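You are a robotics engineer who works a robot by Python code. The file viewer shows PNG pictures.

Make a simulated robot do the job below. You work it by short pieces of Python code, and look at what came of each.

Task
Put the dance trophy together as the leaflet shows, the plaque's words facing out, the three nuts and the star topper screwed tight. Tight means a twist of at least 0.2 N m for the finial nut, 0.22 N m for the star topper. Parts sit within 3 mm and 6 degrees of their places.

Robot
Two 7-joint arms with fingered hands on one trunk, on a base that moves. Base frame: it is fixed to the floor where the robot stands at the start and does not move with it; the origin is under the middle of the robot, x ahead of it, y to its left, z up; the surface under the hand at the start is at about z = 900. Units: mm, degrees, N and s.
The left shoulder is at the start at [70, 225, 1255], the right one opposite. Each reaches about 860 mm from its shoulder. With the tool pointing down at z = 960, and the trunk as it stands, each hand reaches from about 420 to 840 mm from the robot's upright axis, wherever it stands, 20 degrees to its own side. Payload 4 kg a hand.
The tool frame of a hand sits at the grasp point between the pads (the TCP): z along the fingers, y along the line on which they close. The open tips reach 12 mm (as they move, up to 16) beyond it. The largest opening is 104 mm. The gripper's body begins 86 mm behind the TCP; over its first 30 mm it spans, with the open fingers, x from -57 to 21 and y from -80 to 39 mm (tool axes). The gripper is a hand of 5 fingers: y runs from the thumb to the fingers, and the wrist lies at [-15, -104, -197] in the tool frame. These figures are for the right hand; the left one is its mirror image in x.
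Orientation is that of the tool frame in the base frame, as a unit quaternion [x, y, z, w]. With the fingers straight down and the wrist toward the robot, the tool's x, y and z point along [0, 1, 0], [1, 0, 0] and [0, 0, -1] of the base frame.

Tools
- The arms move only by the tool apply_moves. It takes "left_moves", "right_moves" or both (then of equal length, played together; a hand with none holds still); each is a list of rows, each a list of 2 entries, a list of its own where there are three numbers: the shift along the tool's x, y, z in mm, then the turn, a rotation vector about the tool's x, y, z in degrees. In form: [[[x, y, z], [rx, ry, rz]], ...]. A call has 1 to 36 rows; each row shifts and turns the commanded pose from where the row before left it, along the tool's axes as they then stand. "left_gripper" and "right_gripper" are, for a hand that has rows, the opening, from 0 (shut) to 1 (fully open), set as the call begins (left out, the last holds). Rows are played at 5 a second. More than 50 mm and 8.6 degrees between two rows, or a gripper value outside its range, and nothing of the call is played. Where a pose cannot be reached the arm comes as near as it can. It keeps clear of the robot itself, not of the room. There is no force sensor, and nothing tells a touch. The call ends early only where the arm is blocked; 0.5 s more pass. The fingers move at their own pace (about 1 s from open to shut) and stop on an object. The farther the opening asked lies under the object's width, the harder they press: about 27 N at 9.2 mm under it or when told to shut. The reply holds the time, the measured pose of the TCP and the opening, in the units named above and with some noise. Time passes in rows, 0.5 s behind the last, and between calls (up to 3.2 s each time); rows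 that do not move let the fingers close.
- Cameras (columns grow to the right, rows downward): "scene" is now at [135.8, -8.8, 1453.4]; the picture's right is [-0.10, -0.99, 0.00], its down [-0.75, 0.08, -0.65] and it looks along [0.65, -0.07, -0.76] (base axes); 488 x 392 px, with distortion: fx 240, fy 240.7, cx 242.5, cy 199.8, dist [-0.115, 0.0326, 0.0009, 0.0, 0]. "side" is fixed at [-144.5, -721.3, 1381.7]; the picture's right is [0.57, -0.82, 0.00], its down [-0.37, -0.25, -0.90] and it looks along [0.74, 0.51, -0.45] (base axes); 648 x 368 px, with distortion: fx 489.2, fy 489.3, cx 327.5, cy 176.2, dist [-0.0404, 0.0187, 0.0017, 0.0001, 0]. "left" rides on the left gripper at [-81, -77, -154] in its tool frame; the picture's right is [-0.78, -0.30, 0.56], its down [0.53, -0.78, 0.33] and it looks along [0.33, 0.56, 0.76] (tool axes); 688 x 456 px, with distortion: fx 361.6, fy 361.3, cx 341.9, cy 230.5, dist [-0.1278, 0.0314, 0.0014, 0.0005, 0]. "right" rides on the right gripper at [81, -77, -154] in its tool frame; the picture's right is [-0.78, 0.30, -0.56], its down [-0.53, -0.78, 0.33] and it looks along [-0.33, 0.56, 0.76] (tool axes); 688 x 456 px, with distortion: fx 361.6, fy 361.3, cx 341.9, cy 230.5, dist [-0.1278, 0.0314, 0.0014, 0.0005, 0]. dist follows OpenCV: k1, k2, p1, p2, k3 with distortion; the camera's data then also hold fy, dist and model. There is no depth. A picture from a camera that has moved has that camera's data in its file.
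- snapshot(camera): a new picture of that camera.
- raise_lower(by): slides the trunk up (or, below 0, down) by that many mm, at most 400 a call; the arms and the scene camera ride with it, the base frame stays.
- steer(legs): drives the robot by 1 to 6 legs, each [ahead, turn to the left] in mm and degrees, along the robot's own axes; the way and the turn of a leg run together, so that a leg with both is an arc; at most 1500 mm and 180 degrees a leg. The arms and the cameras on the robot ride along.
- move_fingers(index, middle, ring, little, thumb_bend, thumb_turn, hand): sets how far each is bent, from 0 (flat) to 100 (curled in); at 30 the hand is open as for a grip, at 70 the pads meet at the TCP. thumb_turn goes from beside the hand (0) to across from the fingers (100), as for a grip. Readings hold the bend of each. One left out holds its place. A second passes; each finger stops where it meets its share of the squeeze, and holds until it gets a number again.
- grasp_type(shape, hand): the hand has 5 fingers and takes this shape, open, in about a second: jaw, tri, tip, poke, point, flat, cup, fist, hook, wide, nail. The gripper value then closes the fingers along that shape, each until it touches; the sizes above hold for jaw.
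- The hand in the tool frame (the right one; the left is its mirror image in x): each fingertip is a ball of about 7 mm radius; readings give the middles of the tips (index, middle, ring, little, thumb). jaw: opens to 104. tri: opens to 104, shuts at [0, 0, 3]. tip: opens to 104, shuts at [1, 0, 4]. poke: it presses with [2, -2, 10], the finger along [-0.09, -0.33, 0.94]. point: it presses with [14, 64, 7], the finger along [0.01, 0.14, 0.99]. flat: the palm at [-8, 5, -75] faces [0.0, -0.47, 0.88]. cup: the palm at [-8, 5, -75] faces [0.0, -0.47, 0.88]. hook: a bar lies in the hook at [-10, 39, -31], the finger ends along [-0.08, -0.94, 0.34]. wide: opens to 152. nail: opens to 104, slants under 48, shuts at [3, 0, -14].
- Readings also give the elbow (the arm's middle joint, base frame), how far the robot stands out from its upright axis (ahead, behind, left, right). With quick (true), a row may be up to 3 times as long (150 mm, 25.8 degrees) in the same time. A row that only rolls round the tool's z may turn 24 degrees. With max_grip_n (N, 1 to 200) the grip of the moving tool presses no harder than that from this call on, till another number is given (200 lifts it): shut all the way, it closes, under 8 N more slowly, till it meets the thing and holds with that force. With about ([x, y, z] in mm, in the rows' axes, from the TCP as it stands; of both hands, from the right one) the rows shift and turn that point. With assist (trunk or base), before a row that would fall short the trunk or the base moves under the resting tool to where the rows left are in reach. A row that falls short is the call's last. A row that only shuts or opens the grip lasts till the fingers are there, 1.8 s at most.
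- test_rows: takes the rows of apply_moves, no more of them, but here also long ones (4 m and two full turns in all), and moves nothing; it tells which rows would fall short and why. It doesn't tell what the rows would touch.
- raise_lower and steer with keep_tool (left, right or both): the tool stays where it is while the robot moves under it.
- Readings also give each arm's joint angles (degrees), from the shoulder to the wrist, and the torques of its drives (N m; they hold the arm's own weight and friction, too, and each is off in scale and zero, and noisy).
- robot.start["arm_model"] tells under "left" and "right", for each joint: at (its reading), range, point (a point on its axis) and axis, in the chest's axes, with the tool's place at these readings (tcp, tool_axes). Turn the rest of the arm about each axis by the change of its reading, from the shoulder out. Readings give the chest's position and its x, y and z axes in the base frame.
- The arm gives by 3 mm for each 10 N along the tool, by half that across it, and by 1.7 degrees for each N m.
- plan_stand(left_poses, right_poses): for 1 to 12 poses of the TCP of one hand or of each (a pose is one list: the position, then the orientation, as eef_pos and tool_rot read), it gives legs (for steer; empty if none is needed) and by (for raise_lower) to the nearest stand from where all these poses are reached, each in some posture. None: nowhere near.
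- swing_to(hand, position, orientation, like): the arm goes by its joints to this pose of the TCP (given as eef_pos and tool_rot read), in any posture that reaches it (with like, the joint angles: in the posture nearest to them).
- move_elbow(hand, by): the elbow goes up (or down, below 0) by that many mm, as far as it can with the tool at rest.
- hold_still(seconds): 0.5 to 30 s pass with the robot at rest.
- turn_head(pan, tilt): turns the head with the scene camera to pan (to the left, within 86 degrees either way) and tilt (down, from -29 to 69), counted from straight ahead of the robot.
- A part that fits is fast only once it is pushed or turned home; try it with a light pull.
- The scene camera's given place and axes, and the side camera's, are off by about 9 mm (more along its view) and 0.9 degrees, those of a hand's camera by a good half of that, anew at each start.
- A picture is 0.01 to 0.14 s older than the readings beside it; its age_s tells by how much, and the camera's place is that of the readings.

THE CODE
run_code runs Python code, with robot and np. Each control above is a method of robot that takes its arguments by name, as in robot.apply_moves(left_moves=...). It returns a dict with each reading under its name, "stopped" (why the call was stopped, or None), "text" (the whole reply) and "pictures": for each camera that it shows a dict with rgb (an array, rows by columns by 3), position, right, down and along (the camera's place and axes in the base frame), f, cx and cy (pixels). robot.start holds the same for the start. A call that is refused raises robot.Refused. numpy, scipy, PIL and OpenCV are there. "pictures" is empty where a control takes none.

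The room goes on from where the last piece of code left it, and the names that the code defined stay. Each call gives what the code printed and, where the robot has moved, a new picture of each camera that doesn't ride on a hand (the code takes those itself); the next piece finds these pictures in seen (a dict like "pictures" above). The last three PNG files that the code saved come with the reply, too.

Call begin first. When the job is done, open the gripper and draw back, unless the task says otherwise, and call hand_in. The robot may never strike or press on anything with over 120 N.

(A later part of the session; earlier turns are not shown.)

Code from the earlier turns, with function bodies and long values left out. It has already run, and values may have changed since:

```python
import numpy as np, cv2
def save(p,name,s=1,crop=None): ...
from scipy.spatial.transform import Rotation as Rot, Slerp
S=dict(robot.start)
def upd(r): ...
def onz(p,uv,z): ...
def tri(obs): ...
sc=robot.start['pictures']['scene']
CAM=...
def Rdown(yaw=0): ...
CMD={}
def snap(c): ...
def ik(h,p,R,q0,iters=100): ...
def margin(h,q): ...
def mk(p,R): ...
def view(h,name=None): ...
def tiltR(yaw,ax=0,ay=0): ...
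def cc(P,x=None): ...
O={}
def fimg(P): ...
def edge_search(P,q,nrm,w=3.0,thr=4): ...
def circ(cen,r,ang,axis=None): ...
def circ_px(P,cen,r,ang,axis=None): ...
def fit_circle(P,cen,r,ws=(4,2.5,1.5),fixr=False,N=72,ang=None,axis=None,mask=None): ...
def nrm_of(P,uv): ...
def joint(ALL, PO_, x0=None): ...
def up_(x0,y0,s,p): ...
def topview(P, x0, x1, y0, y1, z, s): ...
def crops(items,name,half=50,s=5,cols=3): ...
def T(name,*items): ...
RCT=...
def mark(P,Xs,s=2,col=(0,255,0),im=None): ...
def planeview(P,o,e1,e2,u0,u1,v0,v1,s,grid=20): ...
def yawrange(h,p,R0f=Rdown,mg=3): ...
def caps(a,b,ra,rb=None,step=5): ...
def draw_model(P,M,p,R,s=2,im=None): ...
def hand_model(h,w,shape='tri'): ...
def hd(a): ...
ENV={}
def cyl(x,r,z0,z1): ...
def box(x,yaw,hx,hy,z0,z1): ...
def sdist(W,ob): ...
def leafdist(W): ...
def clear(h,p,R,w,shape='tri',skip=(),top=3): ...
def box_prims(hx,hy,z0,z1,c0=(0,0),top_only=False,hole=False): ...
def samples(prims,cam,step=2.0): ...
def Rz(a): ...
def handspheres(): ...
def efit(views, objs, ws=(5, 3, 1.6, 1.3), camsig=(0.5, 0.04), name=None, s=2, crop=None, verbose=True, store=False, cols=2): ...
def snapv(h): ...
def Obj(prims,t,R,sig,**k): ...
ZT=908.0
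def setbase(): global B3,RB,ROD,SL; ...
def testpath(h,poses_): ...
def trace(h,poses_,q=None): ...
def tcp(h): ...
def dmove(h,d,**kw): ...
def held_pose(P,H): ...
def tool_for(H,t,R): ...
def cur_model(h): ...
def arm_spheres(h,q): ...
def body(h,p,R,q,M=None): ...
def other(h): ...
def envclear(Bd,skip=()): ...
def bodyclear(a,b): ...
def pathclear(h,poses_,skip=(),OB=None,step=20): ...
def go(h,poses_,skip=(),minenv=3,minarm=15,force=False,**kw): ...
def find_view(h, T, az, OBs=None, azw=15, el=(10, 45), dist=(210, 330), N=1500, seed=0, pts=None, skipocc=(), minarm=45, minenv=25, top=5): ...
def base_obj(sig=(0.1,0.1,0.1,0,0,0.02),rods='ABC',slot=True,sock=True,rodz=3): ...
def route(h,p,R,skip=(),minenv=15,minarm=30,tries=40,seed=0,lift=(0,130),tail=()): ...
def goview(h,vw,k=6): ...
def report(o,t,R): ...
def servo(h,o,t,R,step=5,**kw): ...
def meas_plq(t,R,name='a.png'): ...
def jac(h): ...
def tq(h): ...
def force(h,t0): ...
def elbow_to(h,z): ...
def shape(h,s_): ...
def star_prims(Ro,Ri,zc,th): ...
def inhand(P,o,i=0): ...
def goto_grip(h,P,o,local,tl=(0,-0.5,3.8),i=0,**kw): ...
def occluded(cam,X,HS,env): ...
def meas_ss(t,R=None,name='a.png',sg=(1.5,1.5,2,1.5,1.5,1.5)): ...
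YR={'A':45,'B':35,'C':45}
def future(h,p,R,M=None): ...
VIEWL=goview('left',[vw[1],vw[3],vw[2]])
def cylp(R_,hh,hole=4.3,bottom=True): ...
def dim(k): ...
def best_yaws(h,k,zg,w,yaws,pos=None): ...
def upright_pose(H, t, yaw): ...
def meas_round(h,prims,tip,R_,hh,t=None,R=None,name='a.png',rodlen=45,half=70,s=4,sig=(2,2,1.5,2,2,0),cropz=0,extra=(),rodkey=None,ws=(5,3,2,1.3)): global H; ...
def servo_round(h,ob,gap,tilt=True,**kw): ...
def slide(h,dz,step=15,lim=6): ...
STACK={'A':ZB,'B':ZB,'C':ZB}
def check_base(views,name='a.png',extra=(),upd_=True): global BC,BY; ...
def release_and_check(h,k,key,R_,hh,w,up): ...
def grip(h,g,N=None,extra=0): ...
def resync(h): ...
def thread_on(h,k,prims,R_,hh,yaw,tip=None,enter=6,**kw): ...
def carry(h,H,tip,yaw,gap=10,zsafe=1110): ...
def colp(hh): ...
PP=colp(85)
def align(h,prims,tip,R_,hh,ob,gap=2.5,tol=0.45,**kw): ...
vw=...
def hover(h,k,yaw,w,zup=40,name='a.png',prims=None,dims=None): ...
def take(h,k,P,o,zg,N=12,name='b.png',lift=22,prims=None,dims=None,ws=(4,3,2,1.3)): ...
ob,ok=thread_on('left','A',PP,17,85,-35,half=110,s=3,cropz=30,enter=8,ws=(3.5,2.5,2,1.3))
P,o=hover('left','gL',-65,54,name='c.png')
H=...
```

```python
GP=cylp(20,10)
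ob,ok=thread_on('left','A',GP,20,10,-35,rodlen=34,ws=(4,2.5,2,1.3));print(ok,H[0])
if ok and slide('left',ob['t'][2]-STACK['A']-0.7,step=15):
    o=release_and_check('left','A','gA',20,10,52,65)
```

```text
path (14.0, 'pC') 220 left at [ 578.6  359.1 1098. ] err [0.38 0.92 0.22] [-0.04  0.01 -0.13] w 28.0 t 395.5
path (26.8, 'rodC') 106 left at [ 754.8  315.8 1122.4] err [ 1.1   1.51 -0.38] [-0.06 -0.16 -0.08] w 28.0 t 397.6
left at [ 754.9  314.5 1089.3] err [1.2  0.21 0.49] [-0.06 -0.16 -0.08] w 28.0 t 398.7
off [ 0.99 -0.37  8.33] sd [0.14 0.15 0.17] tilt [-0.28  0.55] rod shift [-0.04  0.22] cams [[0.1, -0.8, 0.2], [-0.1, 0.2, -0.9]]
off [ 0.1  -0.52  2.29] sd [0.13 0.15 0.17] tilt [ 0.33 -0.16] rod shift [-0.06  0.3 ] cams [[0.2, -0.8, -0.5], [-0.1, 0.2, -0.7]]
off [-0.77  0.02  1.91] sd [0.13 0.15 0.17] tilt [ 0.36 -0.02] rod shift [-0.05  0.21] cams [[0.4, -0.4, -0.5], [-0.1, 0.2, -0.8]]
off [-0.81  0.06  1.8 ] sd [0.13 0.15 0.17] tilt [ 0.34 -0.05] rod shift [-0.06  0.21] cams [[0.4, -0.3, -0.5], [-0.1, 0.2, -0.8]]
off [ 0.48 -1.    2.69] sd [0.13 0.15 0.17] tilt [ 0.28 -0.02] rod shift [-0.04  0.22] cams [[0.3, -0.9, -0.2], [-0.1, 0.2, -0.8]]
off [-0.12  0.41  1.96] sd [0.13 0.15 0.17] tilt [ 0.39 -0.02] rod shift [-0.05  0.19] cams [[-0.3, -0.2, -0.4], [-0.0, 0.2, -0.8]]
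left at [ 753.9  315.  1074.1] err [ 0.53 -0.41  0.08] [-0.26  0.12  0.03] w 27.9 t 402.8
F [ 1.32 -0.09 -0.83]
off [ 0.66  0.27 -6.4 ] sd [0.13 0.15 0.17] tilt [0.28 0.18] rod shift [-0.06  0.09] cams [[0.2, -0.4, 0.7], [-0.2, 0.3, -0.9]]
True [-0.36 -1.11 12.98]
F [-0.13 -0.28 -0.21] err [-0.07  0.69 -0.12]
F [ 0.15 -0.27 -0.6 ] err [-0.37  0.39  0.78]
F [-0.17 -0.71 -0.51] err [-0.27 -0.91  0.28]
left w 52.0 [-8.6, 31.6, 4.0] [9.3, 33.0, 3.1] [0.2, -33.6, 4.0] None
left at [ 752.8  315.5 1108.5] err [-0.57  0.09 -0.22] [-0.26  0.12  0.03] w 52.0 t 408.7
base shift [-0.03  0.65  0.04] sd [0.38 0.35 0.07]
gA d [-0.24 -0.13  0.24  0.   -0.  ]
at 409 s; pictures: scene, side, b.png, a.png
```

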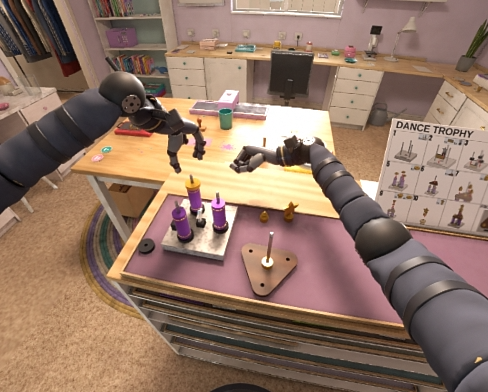

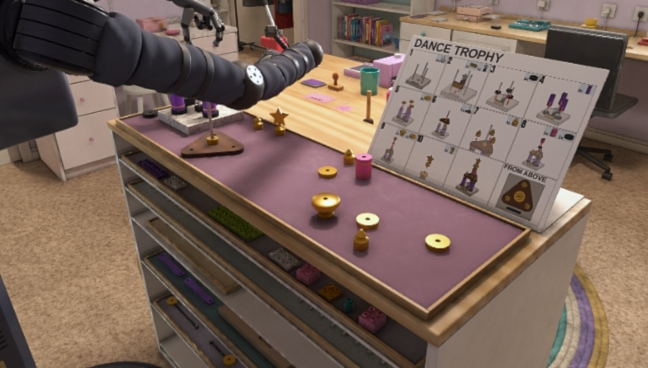

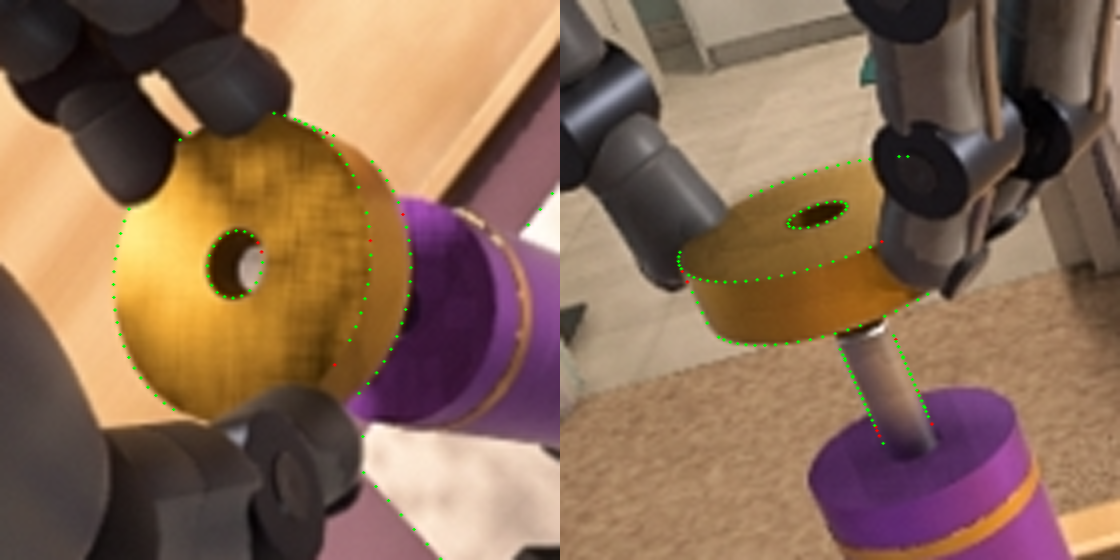

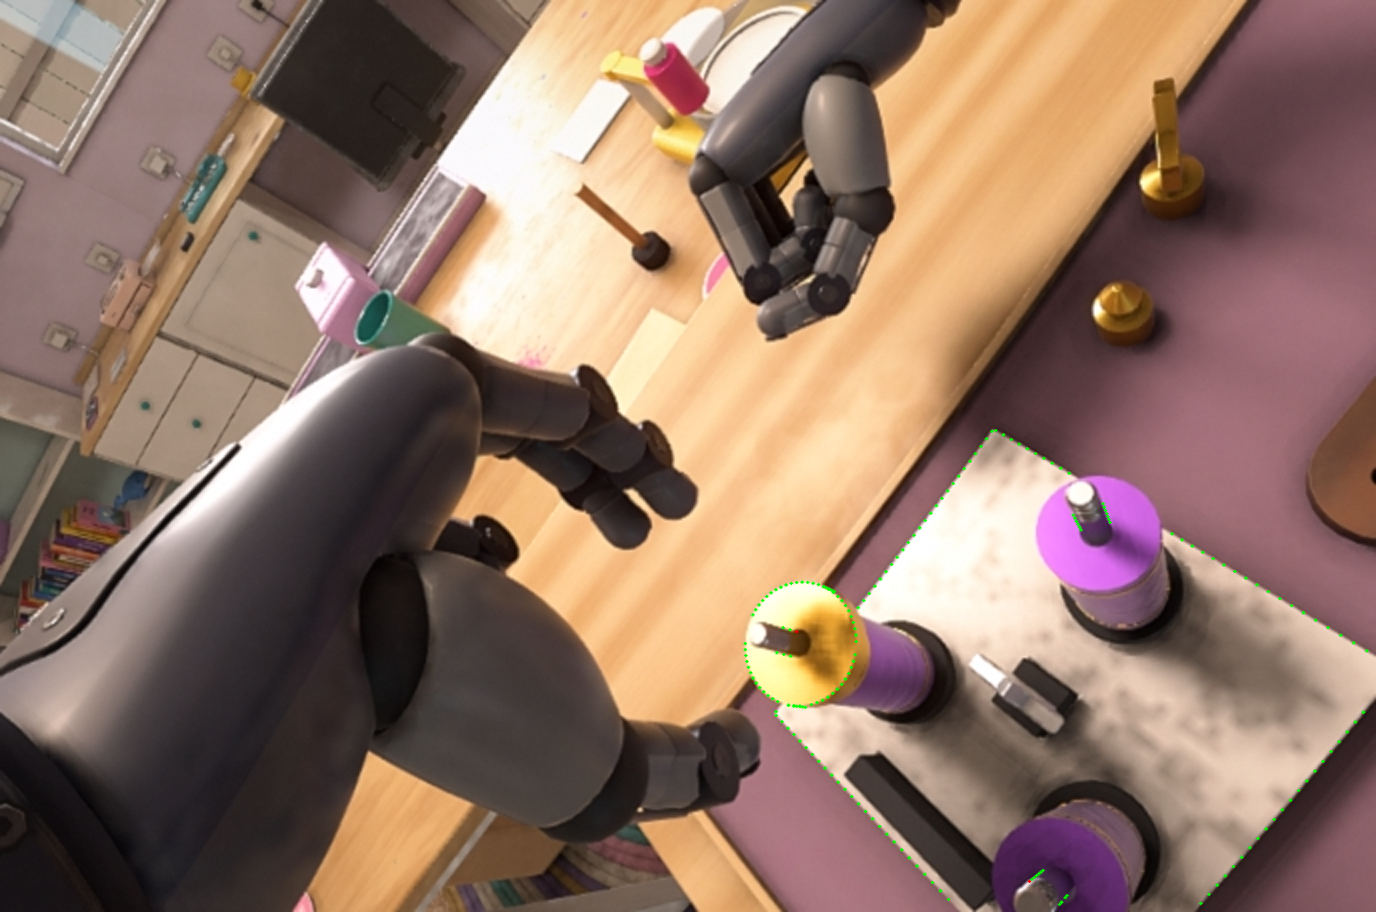

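```python
resync('left');resync('right')
go('left',[([760,440,1150],Rdown(-40))]);shape('left','fist')
go('left',route('left',*VIEWL),pad=1);print(S['left_elbow'])
go('right',route('right',[640,-80,1130],Rdown(30)));elbow_to('right',1230);resync('right');shape('right','tri')
for k in ('g1','g2','g3'): print(k,best_yaws('right',k,7.3,54,(-60,-40,-20,0,20,40,60)))
```

```text
path (39.7, 'rodA') 109 left at [ 759.5  440.5 1149.3] err [-0.5  0.5 -0.7] [ 0.25 -0.26  0.21] w 52.0 t 410.2
path (114.9, 'rodA') 217 left at [ 803.   425.5 1117.1] err [ 2.37  0.82 -0.8 ] [ 0.06 -0.18  0.2 ] w 0.0 t 415.0
[435.4, 598.5, 1091.6]
path (83.5, 'top') 224 right at [ 638.6  -82.8 1128.6] err [-1.4 -2.8 -1.4] [ 0.04 -0.16 -0.16] w 0.0 t 417.9
right elbow [327.8, -334.9, 1230.1] [71.8, 70.5, -55.4, 115.5, 83.6, -72.2, 13.1] [-0.4 -3.2 -0.9]
g1 [(-60, ('pk', -0.5), True, 20), (-40, ('pk', 0.9), True, 26), (-20, ('n1', 10.1), True, 26), (0, ('n1', 6.9), True, 29), (20, ('n1', 9.7), True, 35), (40, ('pk', 18.4), True, 43), (60, ('n1', 22.6), True, 52)]
g2 [(-60, ('cup', 4.8), True, 25), (-40, ('cup', 16.8), True, 26), (-20, ('cup', 31.5), True, 31), (0, ('n2', 18.9), True, 37), (20, ('n2', 12.1), True, 33), (40, ('n2', 16.1), True, 23), (60, ('cup', 10.6), True, 23)]
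g3 [(-60, ('n2', 62.6), True, 48), (-40, ('n2', 63.7), True, 45), (-20, ('n2', 72.0), True, 45), (0, ('n2', 85.0), True, 26), (20, ('g2', 89.2), True, 13), (40, ('g2', 74.8), True, 13), (60, ('g2', 63.8), True, 24)]
at 420 s; pictures: scene, side
```

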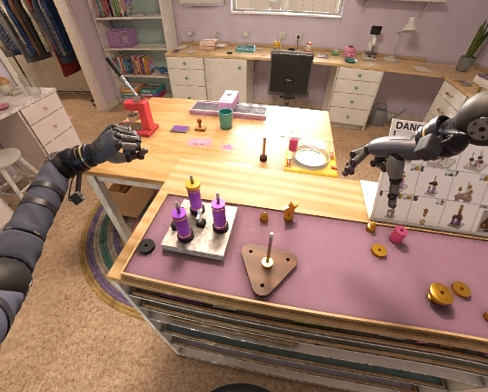

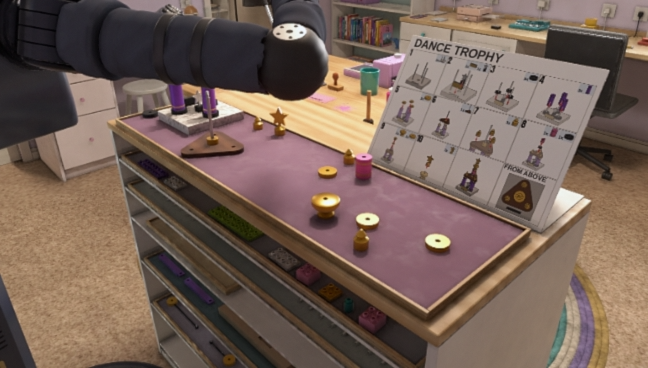

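```python
P,o=hover('right','g3',-25,54,name='c.png')
assert abs(o['d'][2])<0.6 and np.linalg.norm(o['d'][:2])<5
H=take('right','g3',P,o,7.0,N=10,name='c.png')
assert H[0][2]<13.3
ob,ok=thread_on('right','B',GP,20,10,YR['B'],rodlen=34,ws=(4,2.5,2,1.3));print(ok,H[0])
if ok and slide('right',ob['t'][2]-STACK['B']-0.7,step=15):
    o=release_and_check('right','B','gB',20,10,52,65)
```

```text
right w 53.6 [7.8, 34.4, 4.1] [-8.9, 33.6, 4.5] [0.0, -35.0, 3.5] None
path (148.6, 'pk') 330 right at [ 503.2 -485.8 1088. ] err [-1.39  0.84 -2.  ] [ 0.29  0.18 -0.16] w 53.7 t 425.7
path (31.3, 'g3') 330 right at [ 503.  -484.5  956.2] err [-1.59  2.14 -1.8 ] [-0.03  0.25  0.25] w 53.7 t 427.3
cams [[0.0, -0.03, 0.11]]
g3 t [ 504.45 -485.67  907.96] d [-0.14  0.96 -0.04 -0.   -0.   -0.  ] sd [0.52 0.54 0.27 0.   0.   0.  ] inl [(0, 91, 92)]
shift [  0.97  -1.64 -38.25]
right at [ 505.4 -488.2  919.4] err [-0.16  0.08 -0.35] [0.   0.   0.25] w 53.6 t 428.4
right w 35.9 [8.5, 24.7, 3.7] [-8.7, 23.4, 3.5] [0.0, -27.7, 3.5] None
  settled w 31.4 [8.6, 21.1, 4.0] [-9.2, 21.4, 3.6] [0.0, -25.9, 2.5]
right at [ 504.4 -487.9  940.7] err [-1.16  0.38 -1.05] [0.   0.   0.25] w 30.6 t 431.2
cams [[0.06, 0.0, 0.55]]
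g3 t [ 502.77 -486.99  928.96] d [-1.03 -0.03 -1.09  2.51  0.19  0.  ] sd [0.52 0.57 0.49 0.4  0.59 0.  ] inl [(0, 74, 79)]
H [-0.49 -1.58 12.44] axis [-0.04  0.02 -1.  ]
path (43.7, 'table') 330 right at [ 504.6 -487.2 1097.4] err [ 0.26  0.01 -0.04] [-0.01 -0.16  0.  ] w 12.2 t 433.1
path (42.4, 'rodB') 144 right at [ 689.4  243.7 1123.7] err [ 1.27 -0.24  1.26] [ 0.05 -0.01 -0.03] w 0.1 t 439.3
right at [ 687.7  243.9 1087.8] err [-0.43 -0.04 -0.65] [-0.16  0.1   0.33] w 0.1 t 440.3
off [ 2.2  -0.01  7.3 ] sd [0.19 0.24 0.28] tilt [ 1.58 -1.9 ] rod shift [-0.14  0.  ] cams [[0.3, -0.6, -0.5], [0.2, -0.3, -0.0]]
off [1.87 1.73 2.23] sd [0.2  0.23 0.24] tilt [-3.3  -0.75] rod shift [-0.07  0.11] cams [[-0.4, -1.3, 0.0], [0.3, -0.3, -0.1]]
off [ 1.61 -1.06  2.08] sd [0.2  0.41 0.26] tilt [-3.86 -0.56] rod shift [-0.19  0.29] cams [[-0.2, -0.2, -0.4], [0.2, -0.3, -0.1]]
off [1.62 0.81 2.64] sd [0.2  0.37 0.27] tilt [-0.65 -0.14] rod shift [-0.06 -0.04] cams [[-0.2, -0.9, -0.5], [0.9, -0.6, 0.3]]
off [1.63 0.97 3.05] sd [0.19 0.37 0.25] tilt [-0.63 -0.07] rod shift [-0.07  0.15] cams [[-0.6, -0.8, -0.5], [1.0, -0.4, 0.3]]
off [1.92 0.   2.54] sd [0.19 0.32 0.25] tilt [-3.84  0.11] rod shift [-0.02 -0.04] cams [[0.6, -0.7, -0.4], [-0.3, -0.5, -0.1]]
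not aligned
False [-3.09  6.76 10.55]
at 444 s; pictures: scene, side, c.png, a.png
```

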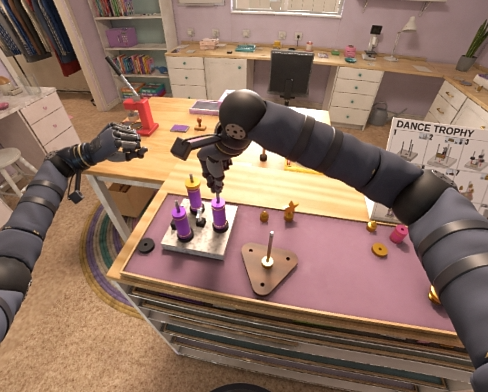

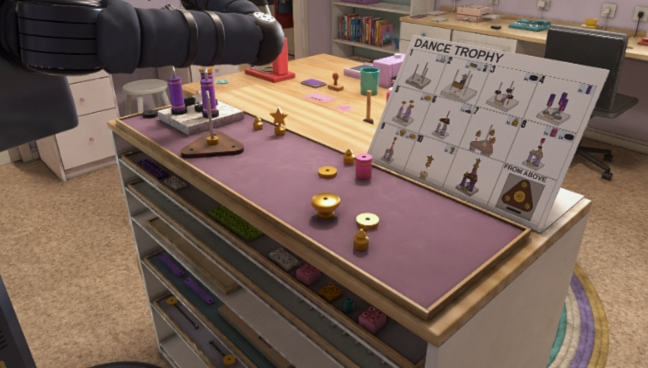

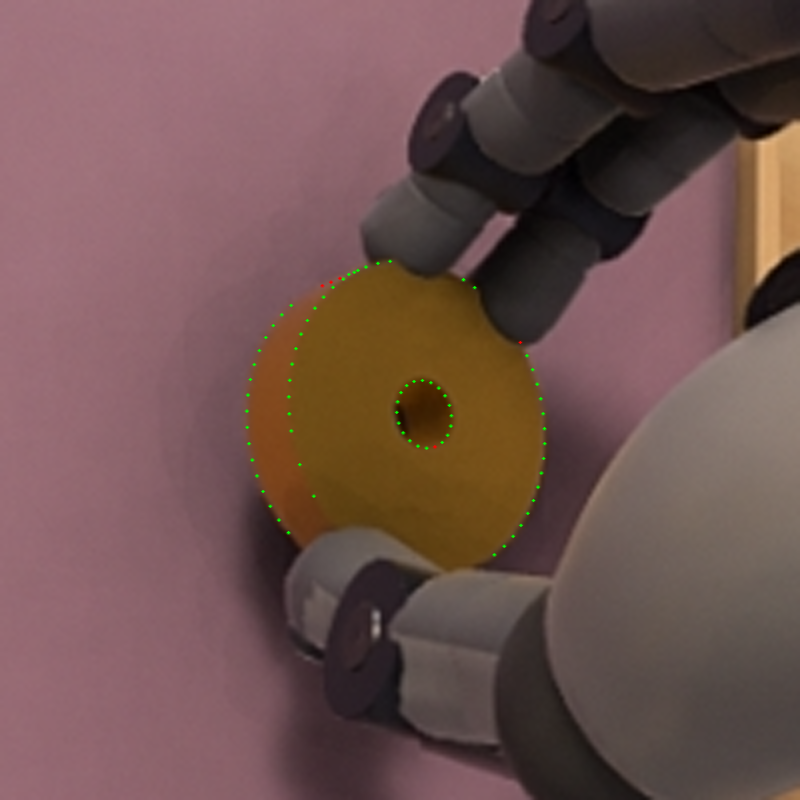

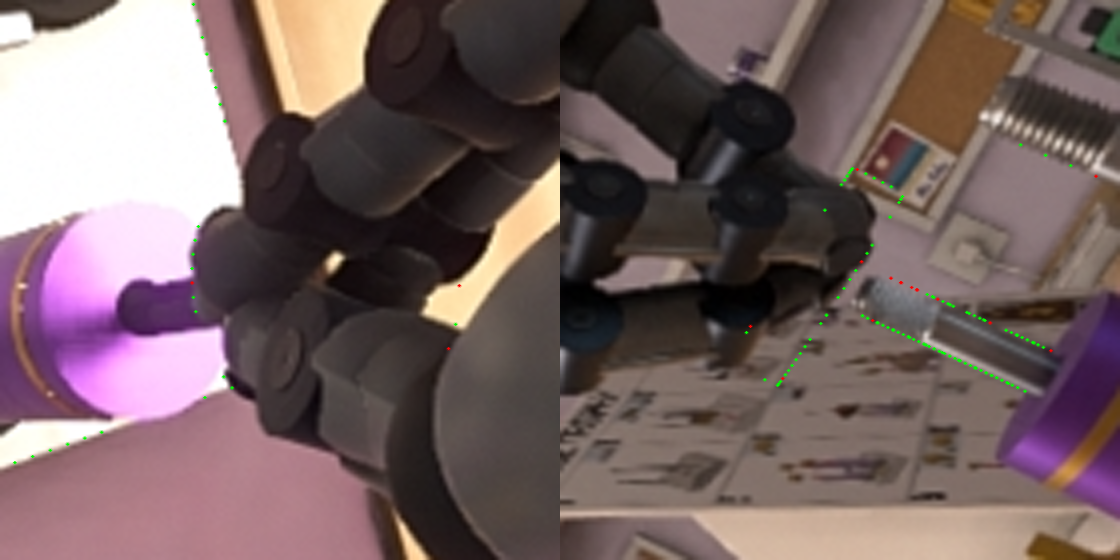

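```python
dmove('right',[0,0,50]);resync('right')
go('right',route('right',[620,-100,1170],Rdown(20)))
save(snap('side'),'a.png',2)
upd(robot.turn_head(pan=-50,tilt=55));Ps1=snap('scene');save(Ps1,'b.png',3)
Pr=snapv('right');save(Pr,'c.png',2)
```

```text
right at [ 681.7  241.5 1130.3] err [-0.05 -1.45 -1.72] [0.08 0.21 0.26] w 0.1 t 444.6
path (54.2, 'rodB') 168 right at [ 620.5  -99.6 1167.9] err [ 0.5  0.4 -2.1] [ 0.03 -0.16 -0.21] w 0.1 t 447.5
at 449 s; pictures: scene, side, a.png, b.png, c.png
```

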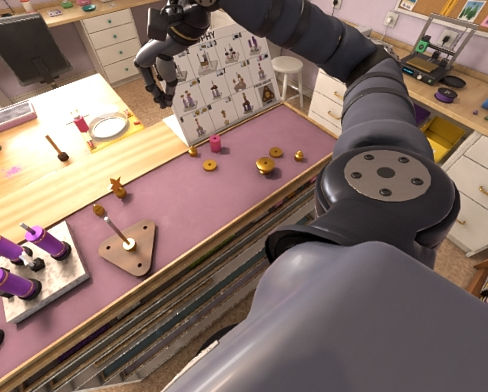

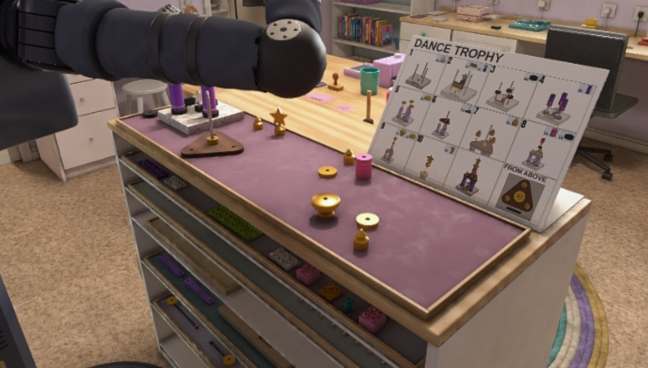

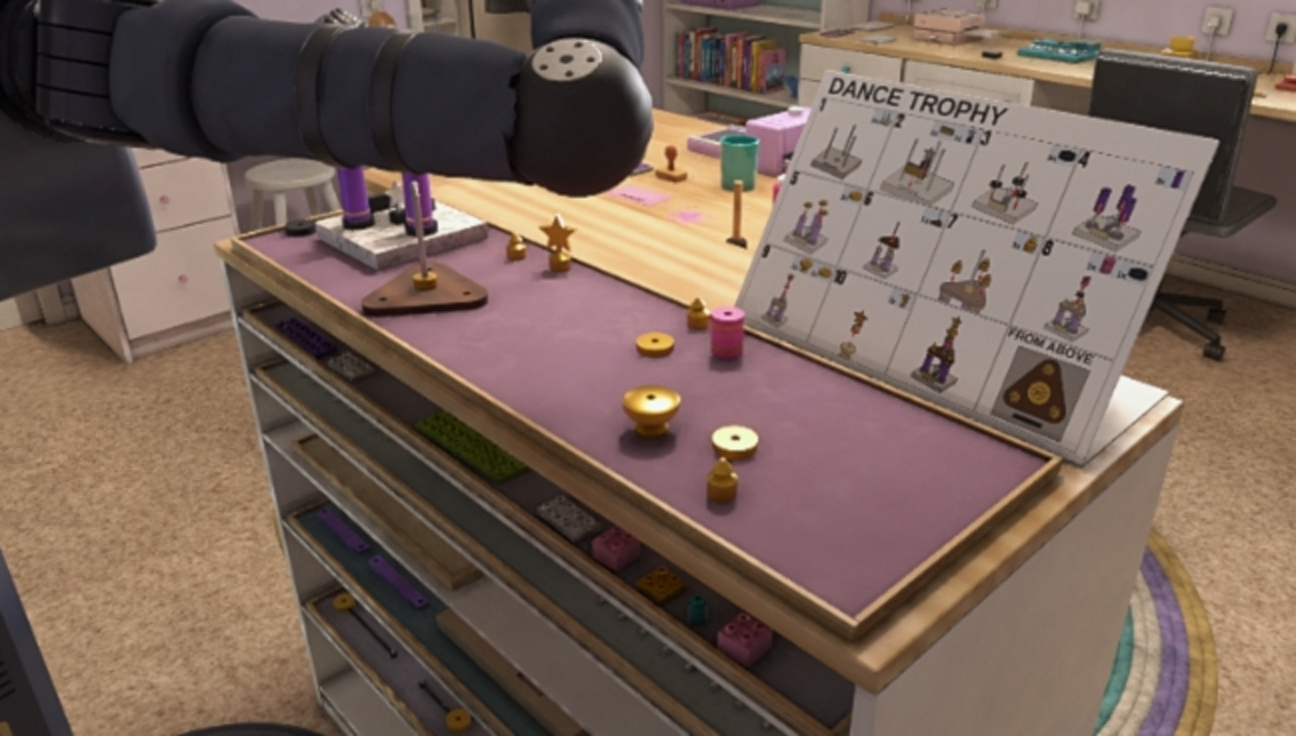

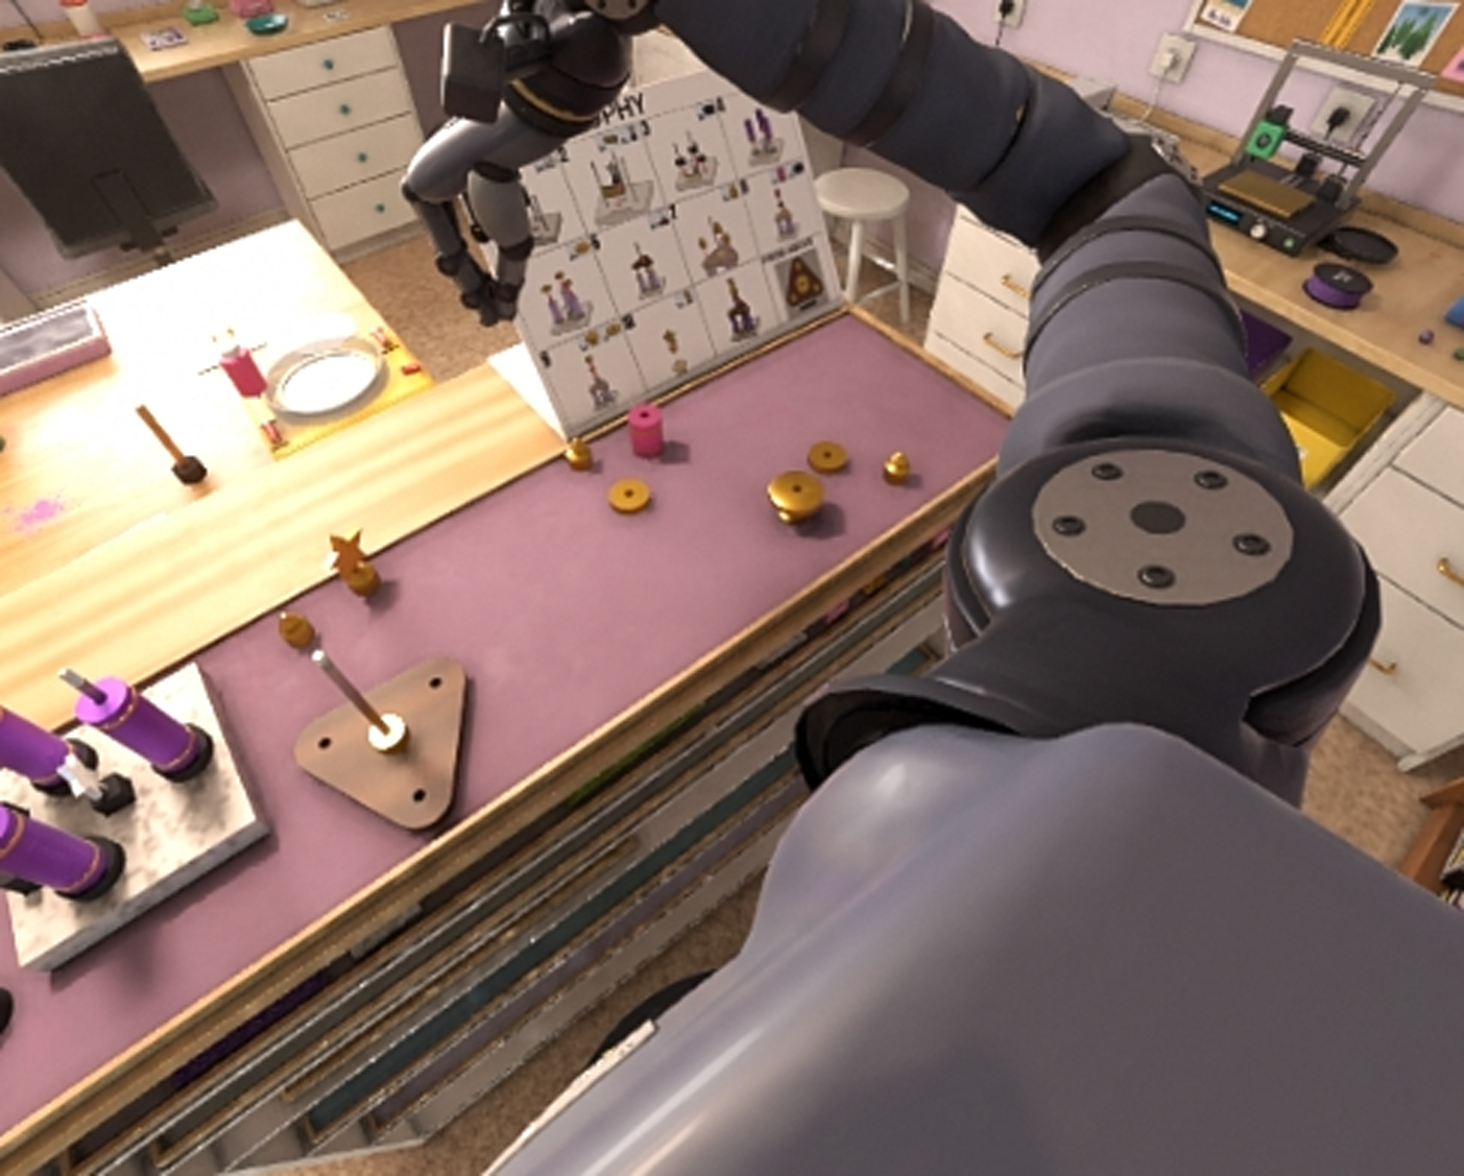

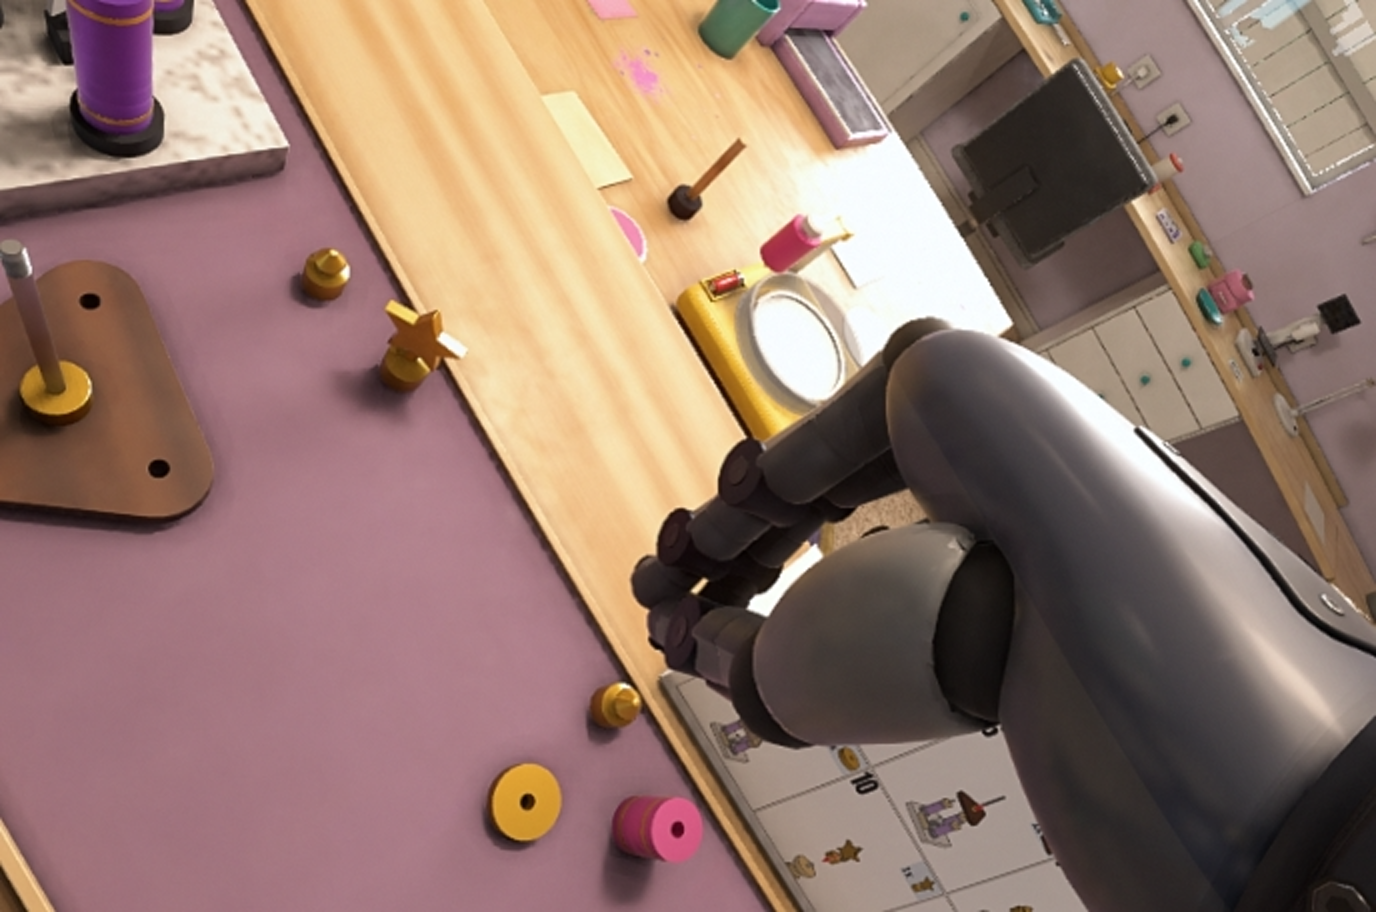

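```python
for uv in [(1396/3,893/3),(1307/3,693/3),(1260/3,606/3),(1370/3,610/3),(1012/3,1005/3),(420/3,945/3)]: print(onz(sc,uv,0))
shape('right','fist');resync('right')
def lookpose(h,cp,T,uv=(-0.35,-0.1),tries=range(-180,180,15)):
    cp=np.array(cp,float);dw=np.array(T,float)-cp;dw/=np.linalg.norm(dw);dc=np.array([uv[0]*(1 if h=='right' else -1),uv[1],1.]);dt=RCT[h].T@(dc/np.linalg.norm(dc))
    R0_=Rot.align_vectors([dw],[dt])[0].as_matrix();out=[];M=cur_model(h)
    for a in tries:
        R=Rot.from_rotvec(dw*np.radians(a)).as_matrix()@R0_;p=cp-R@CAM[h][0];q,ok=ik(h,p,R,S[h+'_joint angles'],40)
        if not ok: continue
        ang=np.degrees(np.linalg.norm(Rot.from_matrix(R@CMD[h][1].T).as_rotvec()));ec=envclear(body(h,p,R,q,M))[0]
        if ec>30: out.append((ang*0.3-min(margin(h,q).min(),30),p,R,dict(ang=round(ang),mg=round(margin(h,q).min()),env=round(ec))))
    return sorted(out,key=lambda x:x[0])
goview('right',lookpose('right',[330,-480,1230],[330,-600,0]))
Pa=snapv('right');save(Pa,'a.png',2)
```

```text
[  426.19 -1462.66     0.  ]
[  920.58 -1578.87     0.  ]
[ 1208.27 -1622.63     0.  ]
[ 1159.02 -1959.75     0.  ]
[ 342.47 -561.59    0.  ]
[562.89 549.79   0.  ]
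{'ang': 32, 'mg': 36, 'env': 153}
path (153.0, 'n2') 330 right at [ 346.8 -577.1 1069.1] err [ 2.74 -1.77  3.18] [-0.41  0.25  0.34] w 0.1 t 455.2
at 455 s; pictures: scene, side, a.png
```

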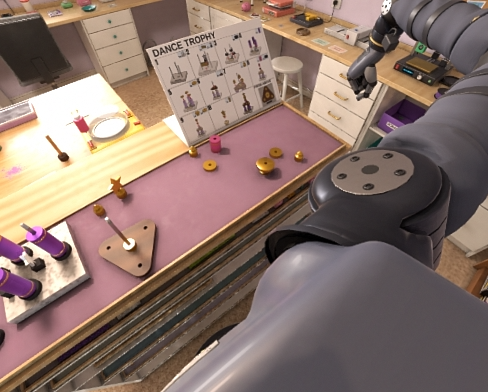

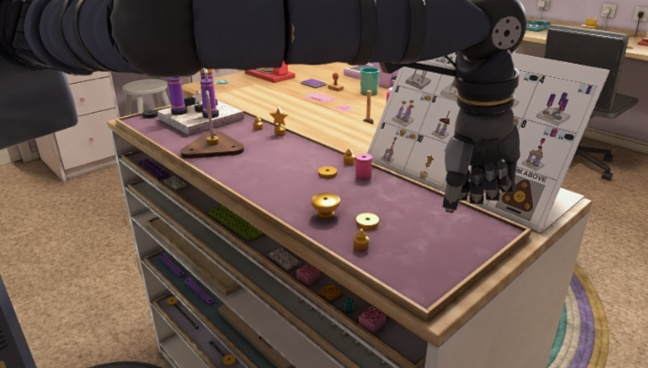

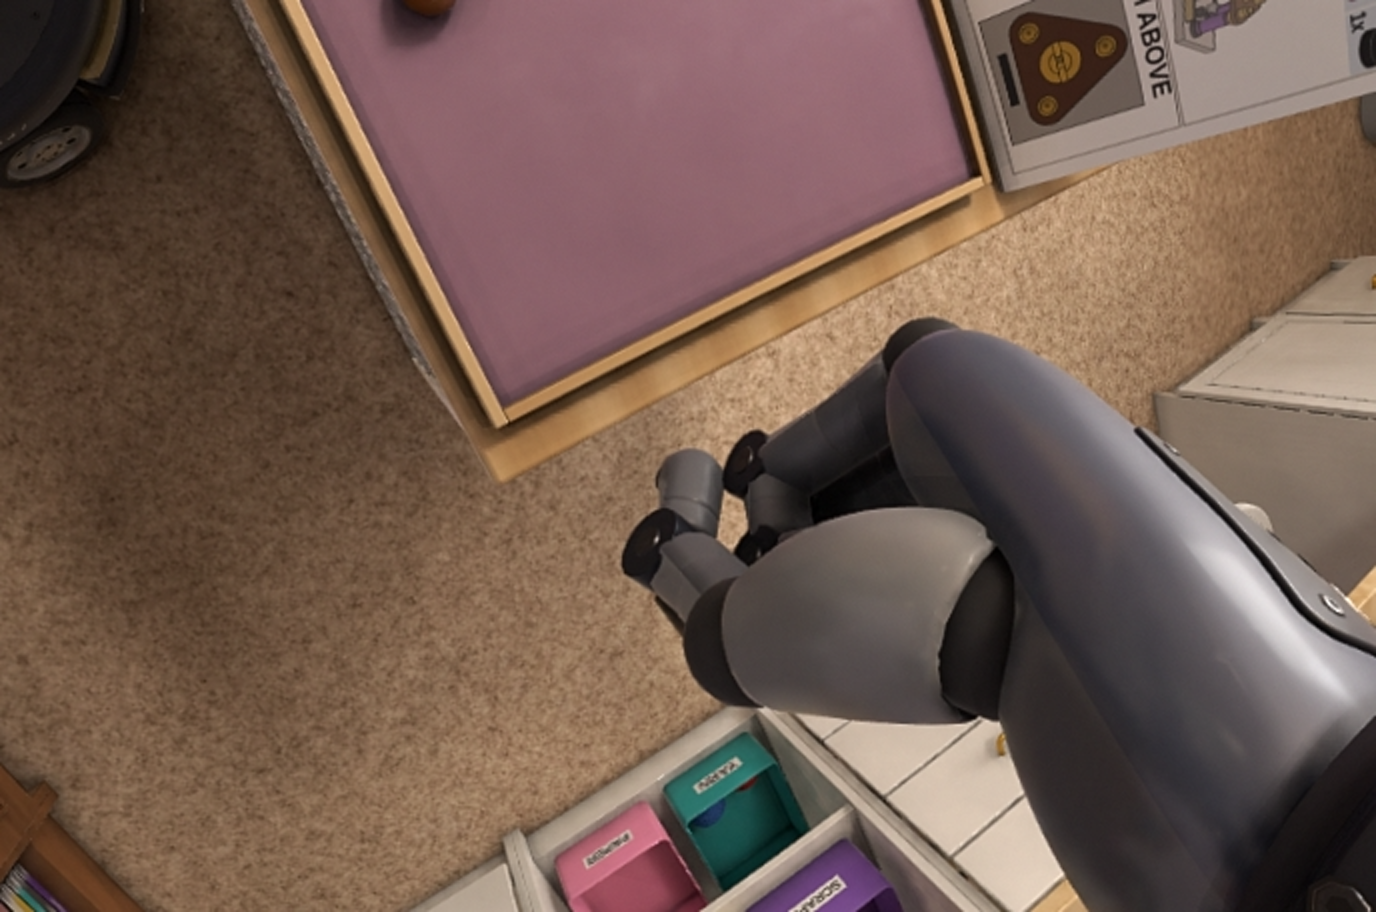

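```python
resync('right')
ims=[]
for cp,T in (([380,-620,1200],[650,-800,0]),([300,-520,1230],[0,-500,0]),):
    vw=lookpose('right',cp,T,uv=(-0.3,-0.15))
    print([x[3] for x in vw[:3]])
    if vw:
        try:
            goview('right',vw,k=3);resync('right');ims.append(snapv('right'))
        except RuntimeError as e: print(e)
for P,nm in zip(ims,('a.png','b.png')): save(P,nm,2)
```

```text
[{'ang': 96, 'mg': 40, 'env': 112}, {'ang': 85, 'mg': 24, 'env': 131}, {'ang': 111, 'mg': 38, 'env': 109}]
{'ang': 96, 'mg': 40, 'env': 112}
path (112.3, 'table') 330 right at [ 337.4 -642.1 1013. ] err [-1.72  0.33 -2.52] [ 0.29 -0.12  0.03] w 0.1 t 458.9
[{'ang': 44, 'mg': 28, 'env': 159}, {'ang': 34, 'mg': 23, 'env': 162}, {'ang': 56, 'mg': 28, 'env': 155}]
{'ang': 44, 'mg': 28, 'env': 159}
path (114.3, 'table') 330 right at [ 192.1 -555.9 1077. ] err [ 0.51  2.04 -1.3 ] [-0.16  0.26 -0.34] w 0.1 t 461.0
at 461 s; pictures: scene, side, a.png, b.png
```

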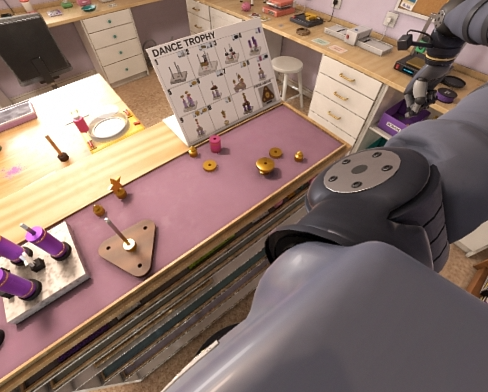

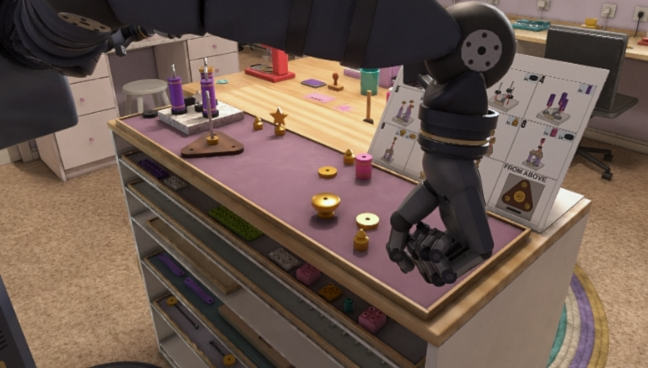

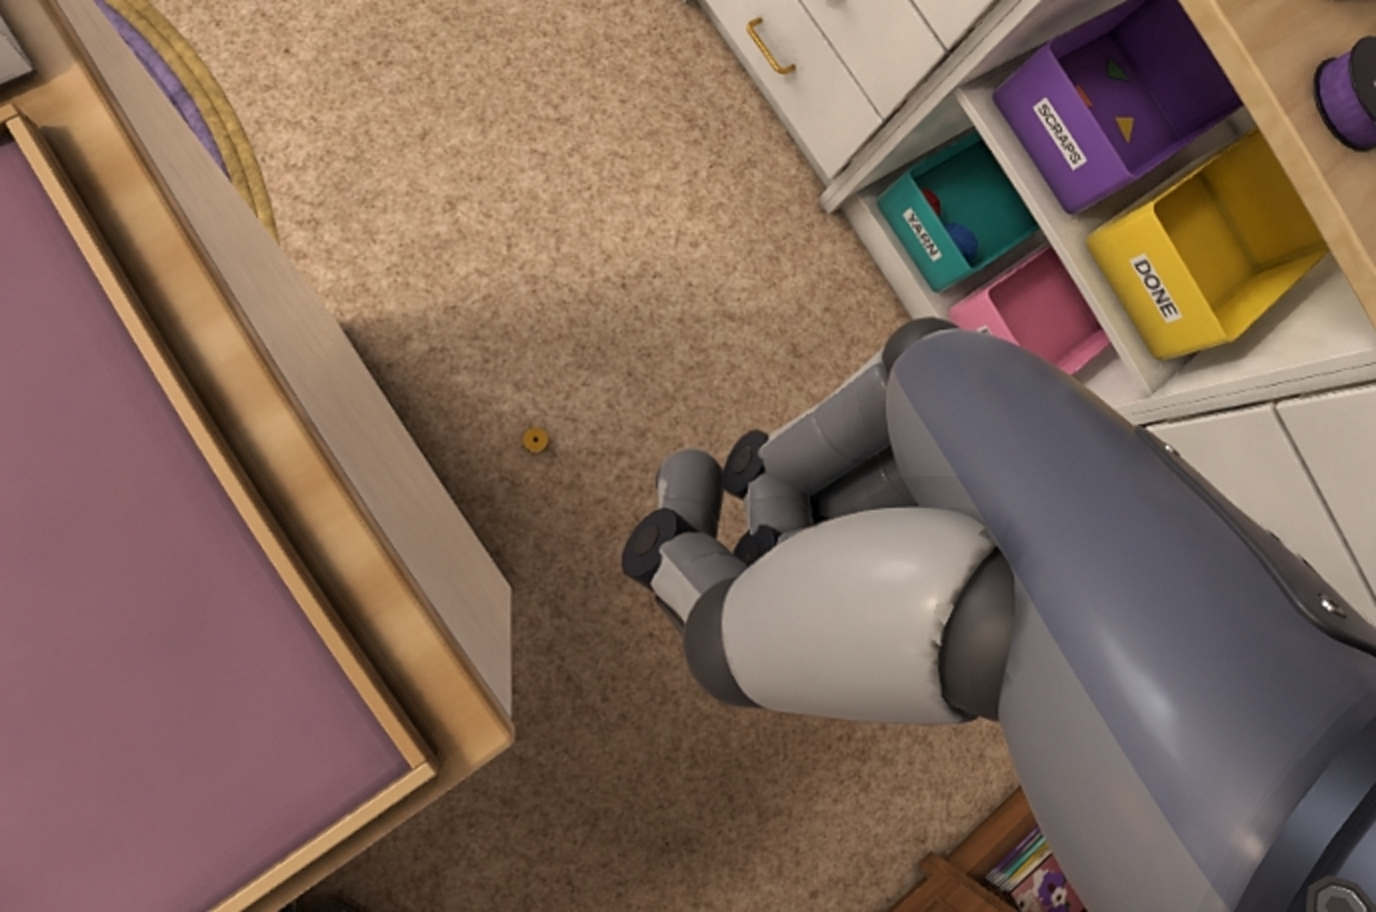

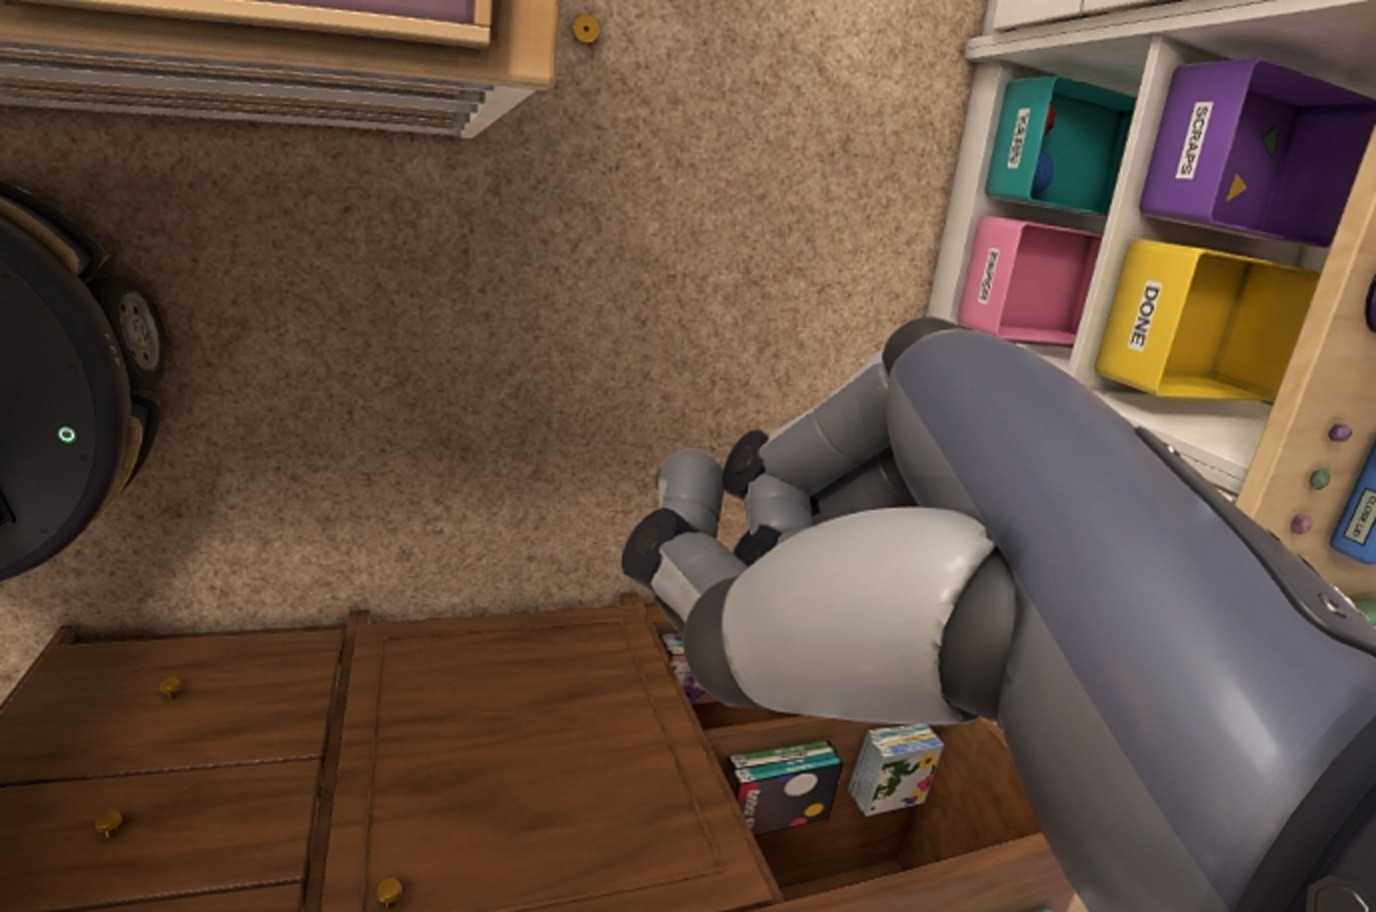

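```python
Qa,Qb=cc(ims[0]),cc(ims[1])
print('disc',tri([(Qa,(535/2,440/2)),(Qb,(586/2,29/2))]),onz(Qa,(535/2,440/2),10),onz(Qb,(586/2,29/2),10))
def ab(x): return np.round([x[0]*np.cos(np.radians(11.5))-x[1]*np.sin(np.radians(11.5)),x[0]*np.sin(np.radians(11.5))+x[1]*np.cos(np.radians(11.5))])
for nm,Q,uvs,z in (('table foot',Qb,[(468,137),(0,103)],0),('table foot',Qa,[(511,590),(345,327)],0),('table top',Qb,[(553,88),(0,62)],900),('cabinet',Qb,[(62,628),(352,611),(622,594),(640,594)],0),('cabinet',Qa,[(925,857)],0),('shelf',Qb,[(966,52),(928,315)],0),('shelf',Qa,[(822,205),(690,0)],0),('wheel',Qb,[(165,335),(130,400),(110,255),(0,180),(0,580)],90),('rug',Qa,[(277,240),(240,130),(150,0)],0)):
    for uv in uvs:
        x=onz(Q,np.array(uv)/2,z);print(nm,np.round(x),ab(x))
print(tri([(cc(Pa),(505/2,481/2)),(Qa,(514/2,738/2)),(Qb,(553/2,88/2))]))
print(S['right_elbow'],S['stands out'],ab(S['robot x, y, heading']))
```

```text
disc (array([ 467.96, -765.74,    4.43]), [0.4, 0.4]) [ 467.22 -765.32   10.  ] [ 467.51 -764.35   10.  ]
table foot [ 329. -563.    0.] [ 435. -486.]
table foot [461.  57.   0.] [440. 148.]
table foot [ 324. -568.    0.] [ 431. -491.]
table foot [ 813. -679.    0.] [ 932. -503.]
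table top [ 324. -567.  900.] [ 430. -491.]
table top [ 356. -372.  900.] [ 423. -293.]
cabinet [-349.  299.    0.] [-401.  223.]
cabinet [-447. -188.    0.] [-400. -273.]
cabinet [-555. -697.    0.] [-405. -793.]
cabinet [-566. -734.    0.] [-408. -832.]
cabinet [-558. -714.    0.] [-404. -810.]
shelf [  408. -1467.     0.] [  693. -1356.]
shelf [  -83. -1397.     0.] [  198. -1386.]
shelf [  416. -1468.     0.] [  700. -1356.]
shelf [  885. -1584.     0.] [ 1183. -1376.]
wheel [124. -84.  90.] [139. -58.]
wheel [42. -5. 90.] [42.  3.]
wheel [245. -49.  90.] [250.   1.]
wheel [361.  49.  90.] [344. 120.]
wheel [-195.  287.   90.] [-248.  242.]
rug [ 998. -699.    0.] [1117. -486.]
rug [1189. -782.    0.] [1321. -529.]
rug [1481. -828.    0.] [1617. -516.]
(array([ 326.16, -568.24,  896.83]), [3.7, 1.4, 2.4])
[93.2, -323.7, 1353.3] [686.0, 270.0, 497.0, 846.0] [ 96. 222.]
at 461 s; pictures: none, as the robot has not moved
```

```python
FD=np.array([467.5,-765.0,0]);del ENV['g3'] if False else None
```

```text
Traceback (most recent call last):
  File "code81", line 2
    FD=np.array([467.5,-765.0,0]);del ENV['g3'] if False else None
                                      ^^^^^^^^^^^^^^^^^^^^^^^^^^^^
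SyntaxError: cannot delete conditional expression
at 461 s; pictures: none, as the robot has not moved
```

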